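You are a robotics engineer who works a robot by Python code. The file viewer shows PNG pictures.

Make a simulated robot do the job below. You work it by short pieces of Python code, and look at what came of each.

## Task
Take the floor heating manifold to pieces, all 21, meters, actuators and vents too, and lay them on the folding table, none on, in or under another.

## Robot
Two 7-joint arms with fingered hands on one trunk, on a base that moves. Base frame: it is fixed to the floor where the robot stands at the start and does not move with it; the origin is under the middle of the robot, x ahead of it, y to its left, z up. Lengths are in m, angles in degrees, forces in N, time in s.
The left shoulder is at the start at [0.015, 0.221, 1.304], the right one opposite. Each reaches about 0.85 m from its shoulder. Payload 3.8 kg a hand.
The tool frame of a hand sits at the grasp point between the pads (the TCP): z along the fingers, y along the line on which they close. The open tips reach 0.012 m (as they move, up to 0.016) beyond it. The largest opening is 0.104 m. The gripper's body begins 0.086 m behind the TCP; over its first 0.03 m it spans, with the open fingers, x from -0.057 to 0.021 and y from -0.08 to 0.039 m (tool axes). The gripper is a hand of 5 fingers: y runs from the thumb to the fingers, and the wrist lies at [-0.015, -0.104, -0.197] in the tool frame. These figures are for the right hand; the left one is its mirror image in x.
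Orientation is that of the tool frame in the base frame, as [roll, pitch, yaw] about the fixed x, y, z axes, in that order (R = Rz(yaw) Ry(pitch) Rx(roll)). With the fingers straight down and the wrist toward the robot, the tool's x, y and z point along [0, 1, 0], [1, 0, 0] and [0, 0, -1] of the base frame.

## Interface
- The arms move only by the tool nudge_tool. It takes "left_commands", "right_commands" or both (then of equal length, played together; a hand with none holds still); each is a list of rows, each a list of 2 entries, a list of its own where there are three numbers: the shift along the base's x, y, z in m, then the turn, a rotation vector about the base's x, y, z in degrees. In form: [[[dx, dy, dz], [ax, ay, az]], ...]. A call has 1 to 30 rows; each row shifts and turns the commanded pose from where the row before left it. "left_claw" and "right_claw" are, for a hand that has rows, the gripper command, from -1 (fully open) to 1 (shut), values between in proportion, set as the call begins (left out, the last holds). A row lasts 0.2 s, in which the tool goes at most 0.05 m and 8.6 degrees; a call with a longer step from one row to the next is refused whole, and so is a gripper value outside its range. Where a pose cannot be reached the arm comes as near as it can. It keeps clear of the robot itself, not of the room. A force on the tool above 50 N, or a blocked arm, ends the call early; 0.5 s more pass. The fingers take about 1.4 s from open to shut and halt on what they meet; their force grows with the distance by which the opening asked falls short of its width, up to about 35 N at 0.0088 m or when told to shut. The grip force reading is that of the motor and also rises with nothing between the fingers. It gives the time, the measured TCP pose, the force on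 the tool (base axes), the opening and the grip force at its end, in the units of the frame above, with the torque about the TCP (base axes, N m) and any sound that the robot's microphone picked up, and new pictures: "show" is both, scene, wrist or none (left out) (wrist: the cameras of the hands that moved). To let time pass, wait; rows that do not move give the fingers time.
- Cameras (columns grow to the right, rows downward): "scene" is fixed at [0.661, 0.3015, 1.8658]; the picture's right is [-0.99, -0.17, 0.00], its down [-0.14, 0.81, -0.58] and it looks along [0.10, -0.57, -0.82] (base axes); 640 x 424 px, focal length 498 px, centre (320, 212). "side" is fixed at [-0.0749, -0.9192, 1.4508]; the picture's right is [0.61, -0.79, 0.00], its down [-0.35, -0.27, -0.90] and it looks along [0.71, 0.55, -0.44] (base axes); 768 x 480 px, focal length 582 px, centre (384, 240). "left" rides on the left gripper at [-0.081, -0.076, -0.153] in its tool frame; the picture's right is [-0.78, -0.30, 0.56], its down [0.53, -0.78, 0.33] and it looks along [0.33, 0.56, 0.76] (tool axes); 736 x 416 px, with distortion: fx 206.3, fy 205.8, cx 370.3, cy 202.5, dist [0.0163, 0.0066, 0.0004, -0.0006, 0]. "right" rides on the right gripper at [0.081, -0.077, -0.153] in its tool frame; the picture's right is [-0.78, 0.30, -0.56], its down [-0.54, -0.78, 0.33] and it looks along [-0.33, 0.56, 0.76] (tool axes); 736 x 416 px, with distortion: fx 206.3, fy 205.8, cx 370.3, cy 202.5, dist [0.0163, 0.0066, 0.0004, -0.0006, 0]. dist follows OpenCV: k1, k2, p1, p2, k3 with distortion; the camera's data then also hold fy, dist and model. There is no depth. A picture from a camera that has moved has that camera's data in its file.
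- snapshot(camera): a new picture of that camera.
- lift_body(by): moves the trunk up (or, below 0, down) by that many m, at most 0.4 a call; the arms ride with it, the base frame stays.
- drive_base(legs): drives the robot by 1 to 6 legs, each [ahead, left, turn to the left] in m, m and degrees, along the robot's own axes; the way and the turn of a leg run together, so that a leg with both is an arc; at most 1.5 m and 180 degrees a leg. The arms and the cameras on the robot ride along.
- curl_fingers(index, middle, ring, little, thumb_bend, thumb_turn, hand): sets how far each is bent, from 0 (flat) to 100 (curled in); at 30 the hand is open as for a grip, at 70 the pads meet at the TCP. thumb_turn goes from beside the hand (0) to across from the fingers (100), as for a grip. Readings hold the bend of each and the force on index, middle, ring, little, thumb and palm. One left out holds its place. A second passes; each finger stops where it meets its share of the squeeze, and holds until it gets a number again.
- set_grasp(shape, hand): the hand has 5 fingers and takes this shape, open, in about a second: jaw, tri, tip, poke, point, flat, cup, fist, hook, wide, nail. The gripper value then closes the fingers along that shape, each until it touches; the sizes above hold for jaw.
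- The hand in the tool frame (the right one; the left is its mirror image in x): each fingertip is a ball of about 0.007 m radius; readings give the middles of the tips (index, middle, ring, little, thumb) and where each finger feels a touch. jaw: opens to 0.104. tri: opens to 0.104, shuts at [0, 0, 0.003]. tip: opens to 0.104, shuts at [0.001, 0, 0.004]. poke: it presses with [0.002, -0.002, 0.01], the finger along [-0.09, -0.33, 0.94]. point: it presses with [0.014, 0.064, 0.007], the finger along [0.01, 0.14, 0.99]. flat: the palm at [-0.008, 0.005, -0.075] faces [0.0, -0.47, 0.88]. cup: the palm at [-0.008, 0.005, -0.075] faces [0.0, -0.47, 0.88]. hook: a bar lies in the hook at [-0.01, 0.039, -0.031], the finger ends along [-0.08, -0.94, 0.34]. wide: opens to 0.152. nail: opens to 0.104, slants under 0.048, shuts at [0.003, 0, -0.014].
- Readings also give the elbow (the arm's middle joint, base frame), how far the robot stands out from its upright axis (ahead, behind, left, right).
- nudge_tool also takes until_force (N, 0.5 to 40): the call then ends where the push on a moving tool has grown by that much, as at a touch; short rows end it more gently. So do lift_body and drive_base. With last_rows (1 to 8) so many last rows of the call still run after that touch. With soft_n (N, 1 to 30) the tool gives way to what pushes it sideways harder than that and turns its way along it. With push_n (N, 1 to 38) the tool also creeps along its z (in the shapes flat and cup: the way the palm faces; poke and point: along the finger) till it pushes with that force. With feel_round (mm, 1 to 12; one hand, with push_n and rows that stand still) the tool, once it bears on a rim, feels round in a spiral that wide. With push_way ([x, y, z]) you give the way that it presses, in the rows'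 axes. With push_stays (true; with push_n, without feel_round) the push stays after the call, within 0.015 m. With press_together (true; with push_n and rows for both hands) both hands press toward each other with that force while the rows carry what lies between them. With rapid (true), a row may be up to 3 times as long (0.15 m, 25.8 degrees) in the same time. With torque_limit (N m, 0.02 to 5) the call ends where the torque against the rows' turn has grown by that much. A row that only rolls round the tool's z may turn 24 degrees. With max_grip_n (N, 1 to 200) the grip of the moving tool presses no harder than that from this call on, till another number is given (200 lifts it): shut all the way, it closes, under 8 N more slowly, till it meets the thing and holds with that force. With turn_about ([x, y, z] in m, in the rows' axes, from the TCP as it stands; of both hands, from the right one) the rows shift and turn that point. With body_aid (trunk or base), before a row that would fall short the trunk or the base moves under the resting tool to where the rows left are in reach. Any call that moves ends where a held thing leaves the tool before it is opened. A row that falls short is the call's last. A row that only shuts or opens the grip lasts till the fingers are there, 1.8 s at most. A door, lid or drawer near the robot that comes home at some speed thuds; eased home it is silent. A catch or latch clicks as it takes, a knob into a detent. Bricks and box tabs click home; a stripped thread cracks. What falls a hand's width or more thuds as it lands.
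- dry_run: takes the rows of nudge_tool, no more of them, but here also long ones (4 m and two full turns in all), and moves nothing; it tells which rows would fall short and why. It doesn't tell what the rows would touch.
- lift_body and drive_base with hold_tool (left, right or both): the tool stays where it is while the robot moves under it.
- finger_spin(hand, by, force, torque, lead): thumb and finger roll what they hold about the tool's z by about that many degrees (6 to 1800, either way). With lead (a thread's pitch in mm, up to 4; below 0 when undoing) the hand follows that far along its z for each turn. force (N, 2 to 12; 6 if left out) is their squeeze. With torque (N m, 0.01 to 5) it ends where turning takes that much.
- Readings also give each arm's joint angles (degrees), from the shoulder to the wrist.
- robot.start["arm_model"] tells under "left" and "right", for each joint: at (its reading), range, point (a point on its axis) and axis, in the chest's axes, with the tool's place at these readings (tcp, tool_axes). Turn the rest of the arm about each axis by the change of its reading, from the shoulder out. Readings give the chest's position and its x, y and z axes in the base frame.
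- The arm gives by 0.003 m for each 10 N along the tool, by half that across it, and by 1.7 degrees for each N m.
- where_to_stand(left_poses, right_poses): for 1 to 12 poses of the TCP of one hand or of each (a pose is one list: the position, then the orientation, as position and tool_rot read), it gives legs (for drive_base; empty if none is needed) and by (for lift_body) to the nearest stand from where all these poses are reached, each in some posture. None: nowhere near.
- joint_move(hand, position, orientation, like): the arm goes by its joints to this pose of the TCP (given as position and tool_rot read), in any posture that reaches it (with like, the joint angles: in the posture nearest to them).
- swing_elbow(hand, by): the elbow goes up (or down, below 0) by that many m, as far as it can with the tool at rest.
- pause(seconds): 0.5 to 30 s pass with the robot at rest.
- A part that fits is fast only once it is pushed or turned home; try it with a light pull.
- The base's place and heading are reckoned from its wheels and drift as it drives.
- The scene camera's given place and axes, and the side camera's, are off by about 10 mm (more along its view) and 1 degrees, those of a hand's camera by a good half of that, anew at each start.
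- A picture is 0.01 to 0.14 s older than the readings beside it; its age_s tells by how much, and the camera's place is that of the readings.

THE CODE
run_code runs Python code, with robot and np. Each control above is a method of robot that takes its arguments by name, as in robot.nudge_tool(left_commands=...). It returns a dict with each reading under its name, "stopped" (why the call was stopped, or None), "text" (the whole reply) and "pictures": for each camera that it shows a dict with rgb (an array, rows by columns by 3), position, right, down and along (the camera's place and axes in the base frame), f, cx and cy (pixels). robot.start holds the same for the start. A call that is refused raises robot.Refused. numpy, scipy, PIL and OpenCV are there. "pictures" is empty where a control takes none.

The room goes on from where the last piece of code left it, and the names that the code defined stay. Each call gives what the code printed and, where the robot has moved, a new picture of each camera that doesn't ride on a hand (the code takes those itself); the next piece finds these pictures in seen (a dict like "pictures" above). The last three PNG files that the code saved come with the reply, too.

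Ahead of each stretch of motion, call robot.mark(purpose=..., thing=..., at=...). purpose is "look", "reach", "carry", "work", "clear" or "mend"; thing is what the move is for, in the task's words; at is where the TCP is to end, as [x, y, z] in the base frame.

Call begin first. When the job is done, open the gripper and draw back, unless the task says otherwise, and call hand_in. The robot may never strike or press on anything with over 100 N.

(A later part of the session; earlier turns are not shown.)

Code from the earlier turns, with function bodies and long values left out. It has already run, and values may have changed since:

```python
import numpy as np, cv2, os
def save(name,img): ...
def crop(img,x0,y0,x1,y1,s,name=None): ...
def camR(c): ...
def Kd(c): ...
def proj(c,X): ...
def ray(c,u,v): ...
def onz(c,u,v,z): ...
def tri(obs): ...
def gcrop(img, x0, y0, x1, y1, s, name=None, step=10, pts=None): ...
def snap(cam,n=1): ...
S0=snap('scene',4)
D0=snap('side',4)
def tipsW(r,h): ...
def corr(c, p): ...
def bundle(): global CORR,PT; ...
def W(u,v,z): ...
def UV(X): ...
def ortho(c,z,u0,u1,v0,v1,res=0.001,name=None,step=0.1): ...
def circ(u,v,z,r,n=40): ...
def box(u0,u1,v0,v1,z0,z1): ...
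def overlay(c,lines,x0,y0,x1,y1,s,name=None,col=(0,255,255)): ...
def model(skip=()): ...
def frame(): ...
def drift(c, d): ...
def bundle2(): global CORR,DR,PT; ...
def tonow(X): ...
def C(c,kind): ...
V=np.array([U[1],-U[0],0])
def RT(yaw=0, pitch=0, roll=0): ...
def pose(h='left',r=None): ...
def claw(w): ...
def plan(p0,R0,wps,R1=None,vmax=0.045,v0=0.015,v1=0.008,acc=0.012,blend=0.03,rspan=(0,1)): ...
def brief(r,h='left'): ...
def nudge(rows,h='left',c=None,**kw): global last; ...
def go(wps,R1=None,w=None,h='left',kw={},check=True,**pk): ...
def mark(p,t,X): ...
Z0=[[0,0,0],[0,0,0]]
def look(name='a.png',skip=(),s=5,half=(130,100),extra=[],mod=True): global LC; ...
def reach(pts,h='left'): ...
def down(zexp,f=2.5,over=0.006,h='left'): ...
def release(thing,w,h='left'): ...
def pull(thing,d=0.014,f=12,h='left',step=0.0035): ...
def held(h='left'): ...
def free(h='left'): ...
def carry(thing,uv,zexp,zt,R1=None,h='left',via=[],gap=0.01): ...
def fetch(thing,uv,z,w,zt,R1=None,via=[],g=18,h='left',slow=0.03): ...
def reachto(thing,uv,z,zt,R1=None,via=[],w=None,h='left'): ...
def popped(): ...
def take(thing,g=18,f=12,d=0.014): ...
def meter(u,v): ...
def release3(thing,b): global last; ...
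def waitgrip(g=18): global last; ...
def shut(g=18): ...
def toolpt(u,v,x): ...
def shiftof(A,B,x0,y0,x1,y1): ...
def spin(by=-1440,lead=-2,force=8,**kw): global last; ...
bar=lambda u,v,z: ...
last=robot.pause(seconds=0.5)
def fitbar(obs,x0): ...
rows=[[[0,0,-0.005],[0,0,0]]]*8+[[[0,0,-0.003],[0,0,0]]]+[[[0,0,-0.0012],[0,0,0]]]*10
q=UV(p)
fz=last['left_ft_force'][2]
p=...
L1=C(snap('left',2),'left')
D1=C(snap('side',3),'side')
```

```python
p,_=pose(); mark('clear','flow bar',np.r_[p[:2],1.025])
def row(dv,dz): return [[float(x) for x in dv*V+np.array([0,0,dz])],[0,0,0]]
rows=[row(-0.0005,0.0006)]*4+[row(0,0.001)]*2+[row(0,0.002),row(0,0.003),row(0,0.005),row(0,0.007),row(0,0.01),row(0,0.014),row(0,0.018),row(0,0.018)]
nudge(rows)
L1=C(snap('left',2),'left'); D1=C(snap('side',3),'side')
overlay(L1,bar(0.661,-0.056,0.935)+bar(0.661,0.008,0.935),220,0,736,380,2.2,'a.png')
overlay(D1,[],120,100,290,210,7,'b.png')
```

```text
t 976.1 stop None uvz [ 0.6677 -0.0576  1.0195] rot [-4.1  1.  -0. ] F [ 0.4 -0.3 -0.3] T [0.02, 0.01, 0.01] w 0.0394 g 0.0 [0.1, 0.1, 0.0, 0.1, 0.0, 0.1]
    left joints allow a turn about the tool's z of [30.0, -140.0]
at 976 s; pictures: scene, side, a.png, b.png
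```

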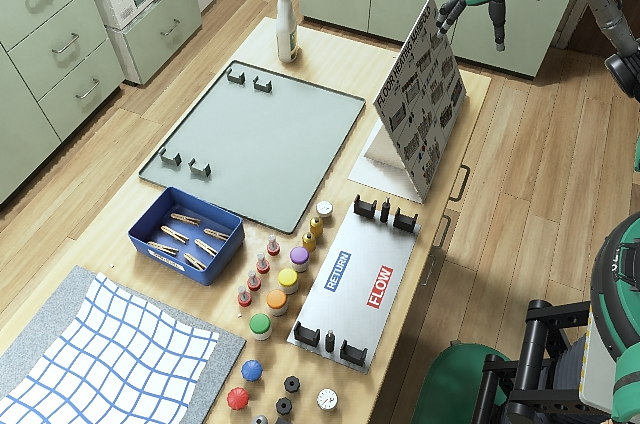

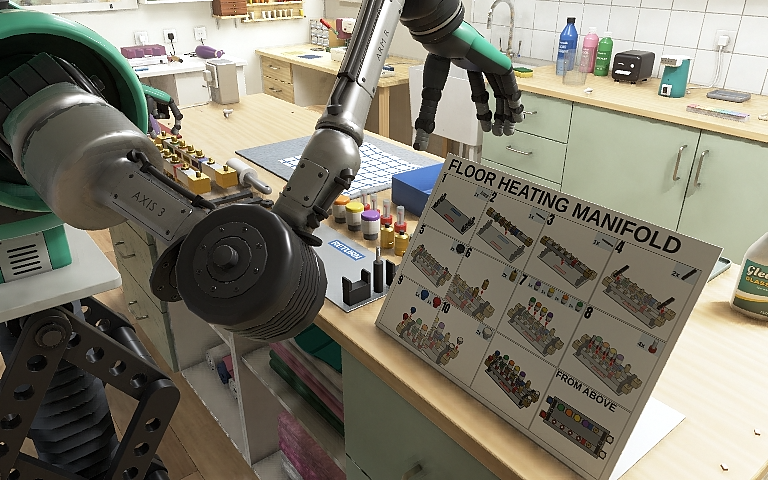

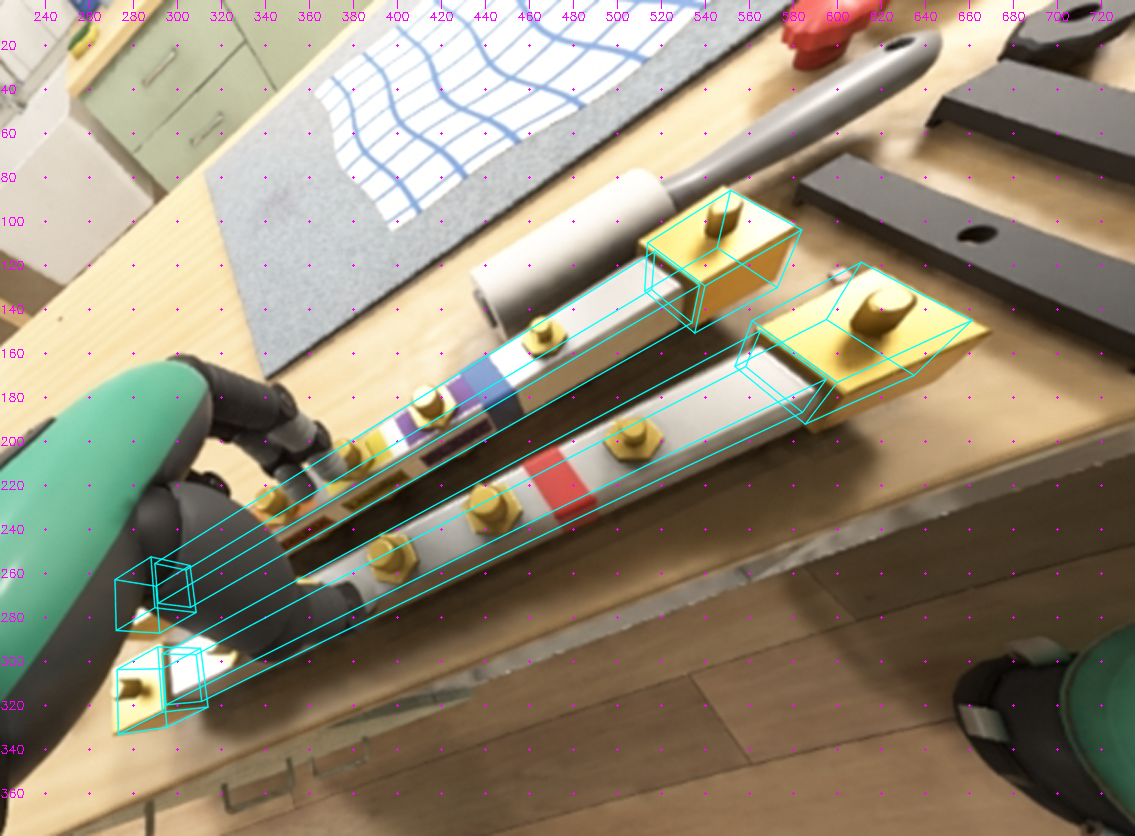

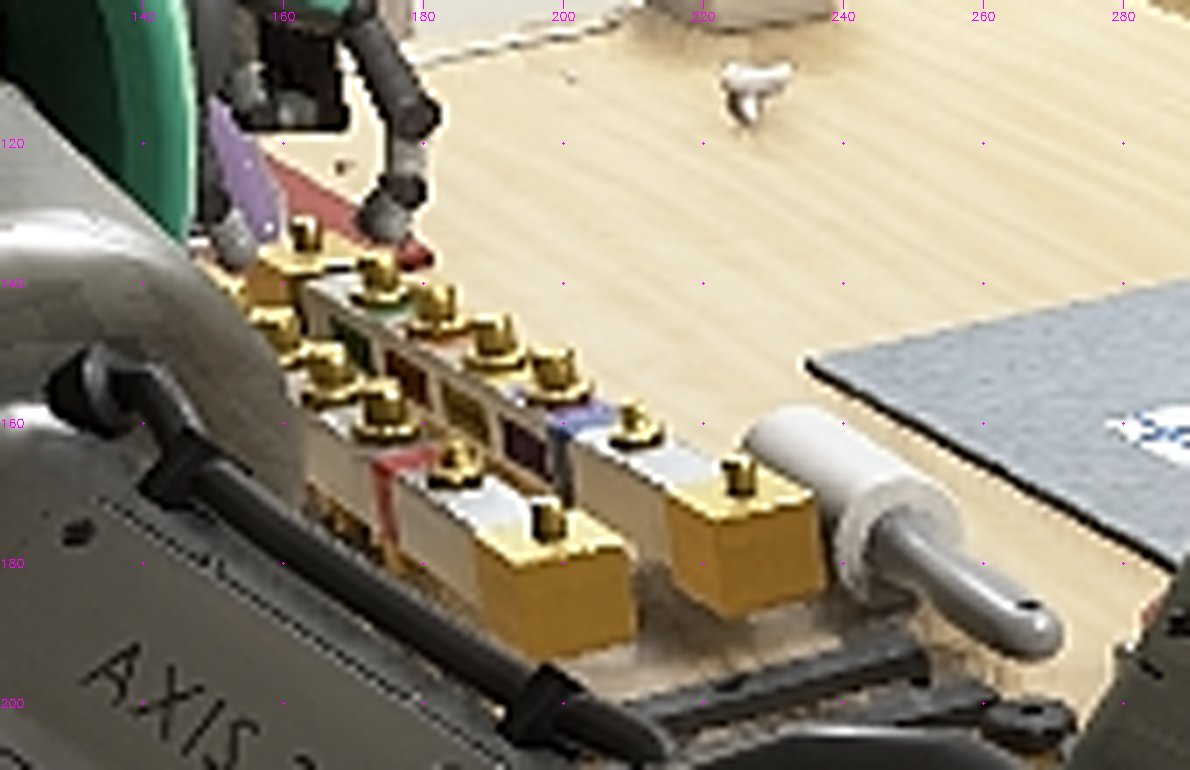

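```python
p,_=pose(); X=W(0.55,-0.13,1.2); mark('clear','flow bar',X)
go([np.r_[p[:2],1.09],X],RT(),w=0.104,blend=0.05,v0=0.015,v1=0.008)
L1=C(snap('left',3),'left'); D1=C(snap('side',3),'side'); S1=C(snap('scene',4),'scene')
gcrop(L1['rgb'],250,0,736,416,2.4,'a.png',step=40)
gcrop(S1['rgb'],200,170,450,424,4.2,'b.png',step=40)
print(last['left_gripper_width'],last['right_gripper_width'])
```

```text
t 978.2 stop None uvz [ 0.5522 -0.1324  1.1989] rot [ 0.3 -0.4 -0. ] F [-0.5  0.2  0.7] T [0.0, 0.03, 0.01] w 0.1016 g 0.0 [0.0, 0.1, 0.1, 0.0, 0.0, 0.0]
    left joints allow a turn about the tool's z of [80.0, -200.0]
0.1016 0.1035
at 978 s; pictures: scene, side, a.png, b.png
```

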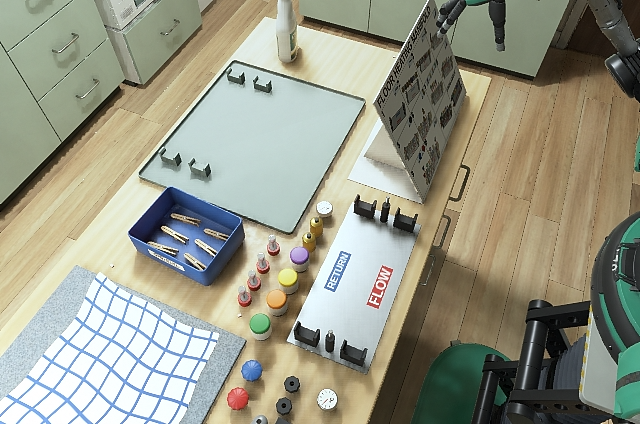

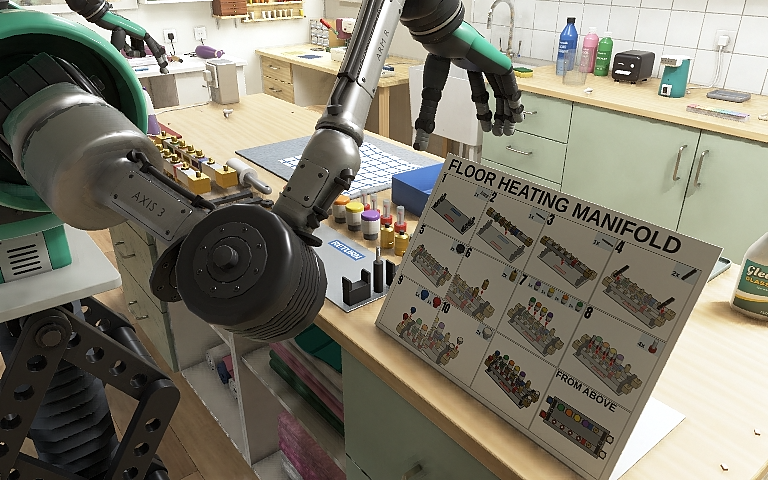

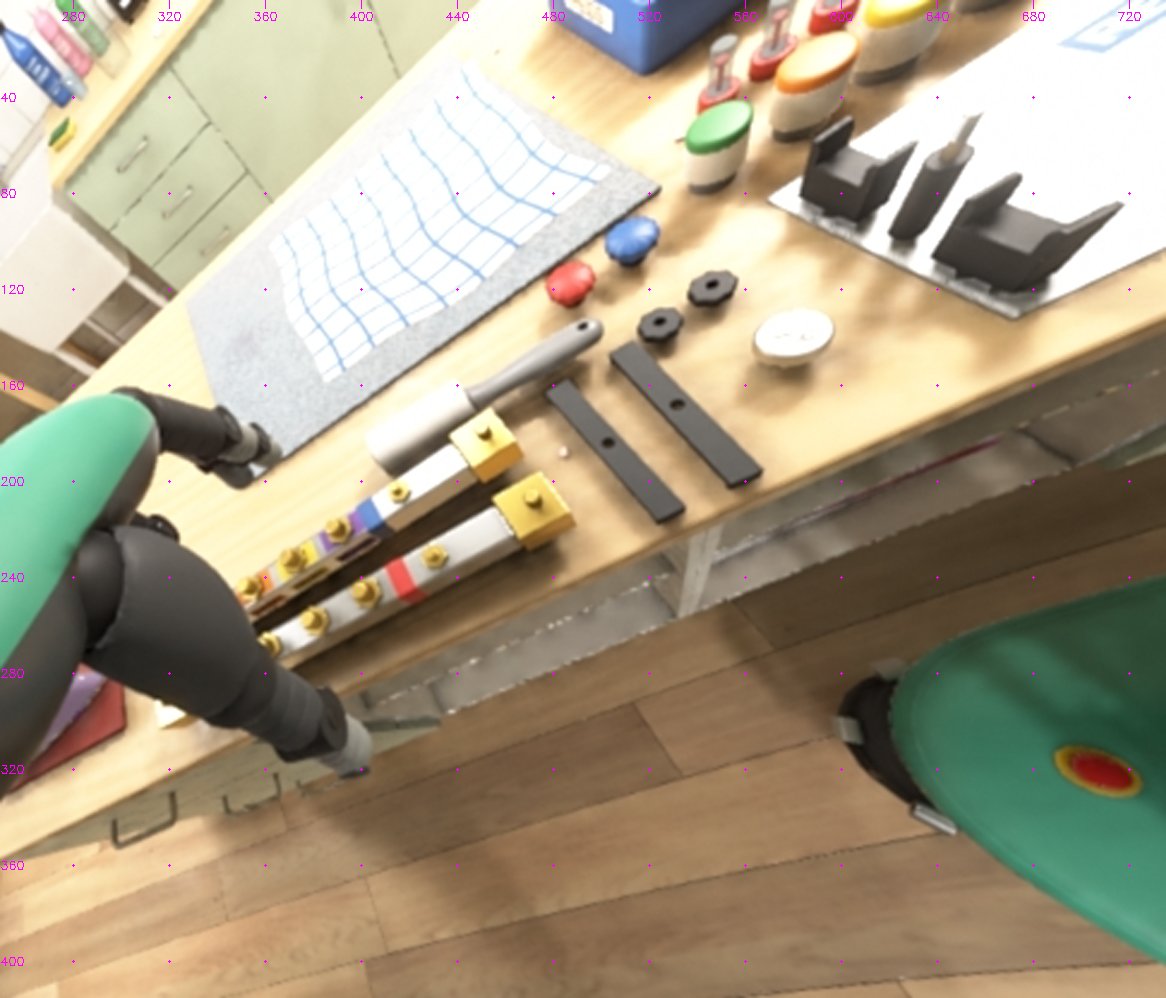

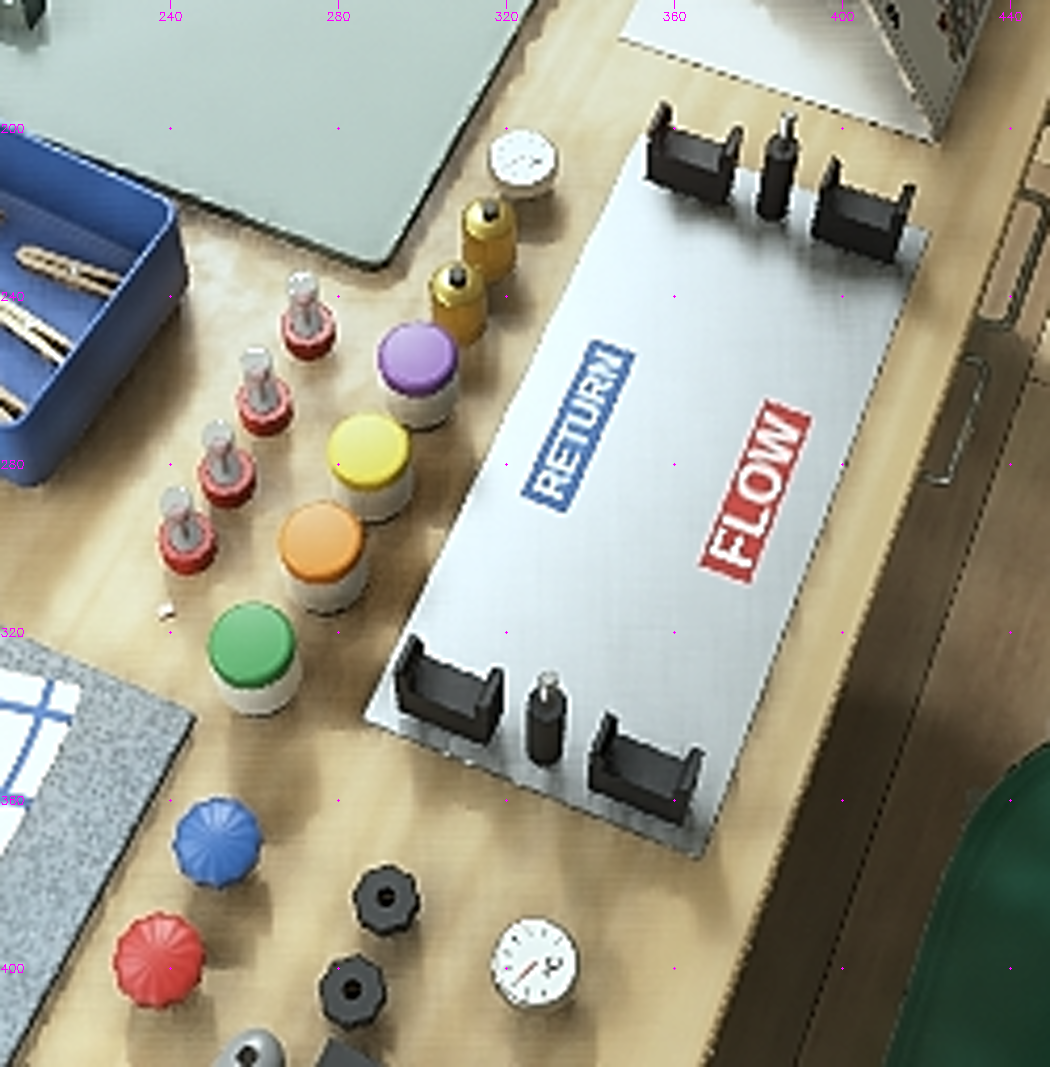

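```python
s0=S0['rgb'] if isinstance(S0,dict) else S0; d0=D0['rgb'] if isinstance(D0,dict) else D0
for n,b in dict(box=(135,190,235,280),tray=(215,58,290,100),tray2=(150,140,220,182),bottle=(272,10,304,66),sign=(385,60,455,160),mat=(20,275,150,410)).items(): print(n,shiftof(s0,S1['rgb'],*b))
for n,b in dict(roller=(243,168,274,196),sign=(470,200,660,400),spray=(725,235,760,320),small=(220,104,236,120)).items(): print('side',n,shiftof(d0,D1['rgb'],*b))
save('a.png',np.hstack([s0,S1['rgb']]))
```

```text
box (-0.0, -0.0, 1.0)
tray (0.0, -0.0, 1.0)
tray2 (0.0, -0.0, 1.0)
bottle (-0.01, 0.01, 1.0)
sign (-0.01, -0.01, 1.0)
mat (0.0, -0.0, 1.0)
side roller (-0.06, 0.06, 0.89)
side sign (0.0, -0.0, 1.0)
side spray (-0.0, -0.0, 1.0)
side small (0.06, -0.35, 0.6)
at 978 s; pictures: a.png
```

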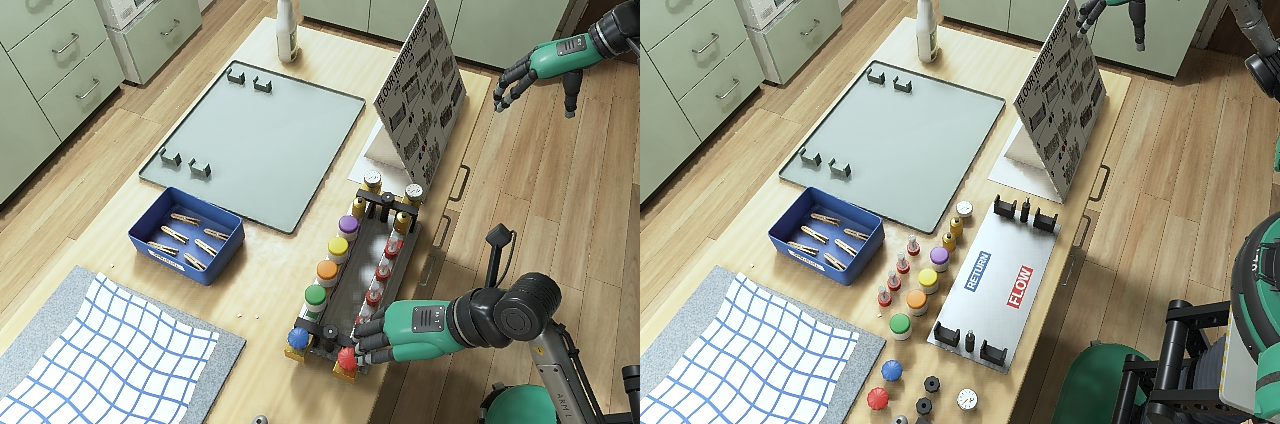

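Request:
hand_in()

```text
Handed in.
```

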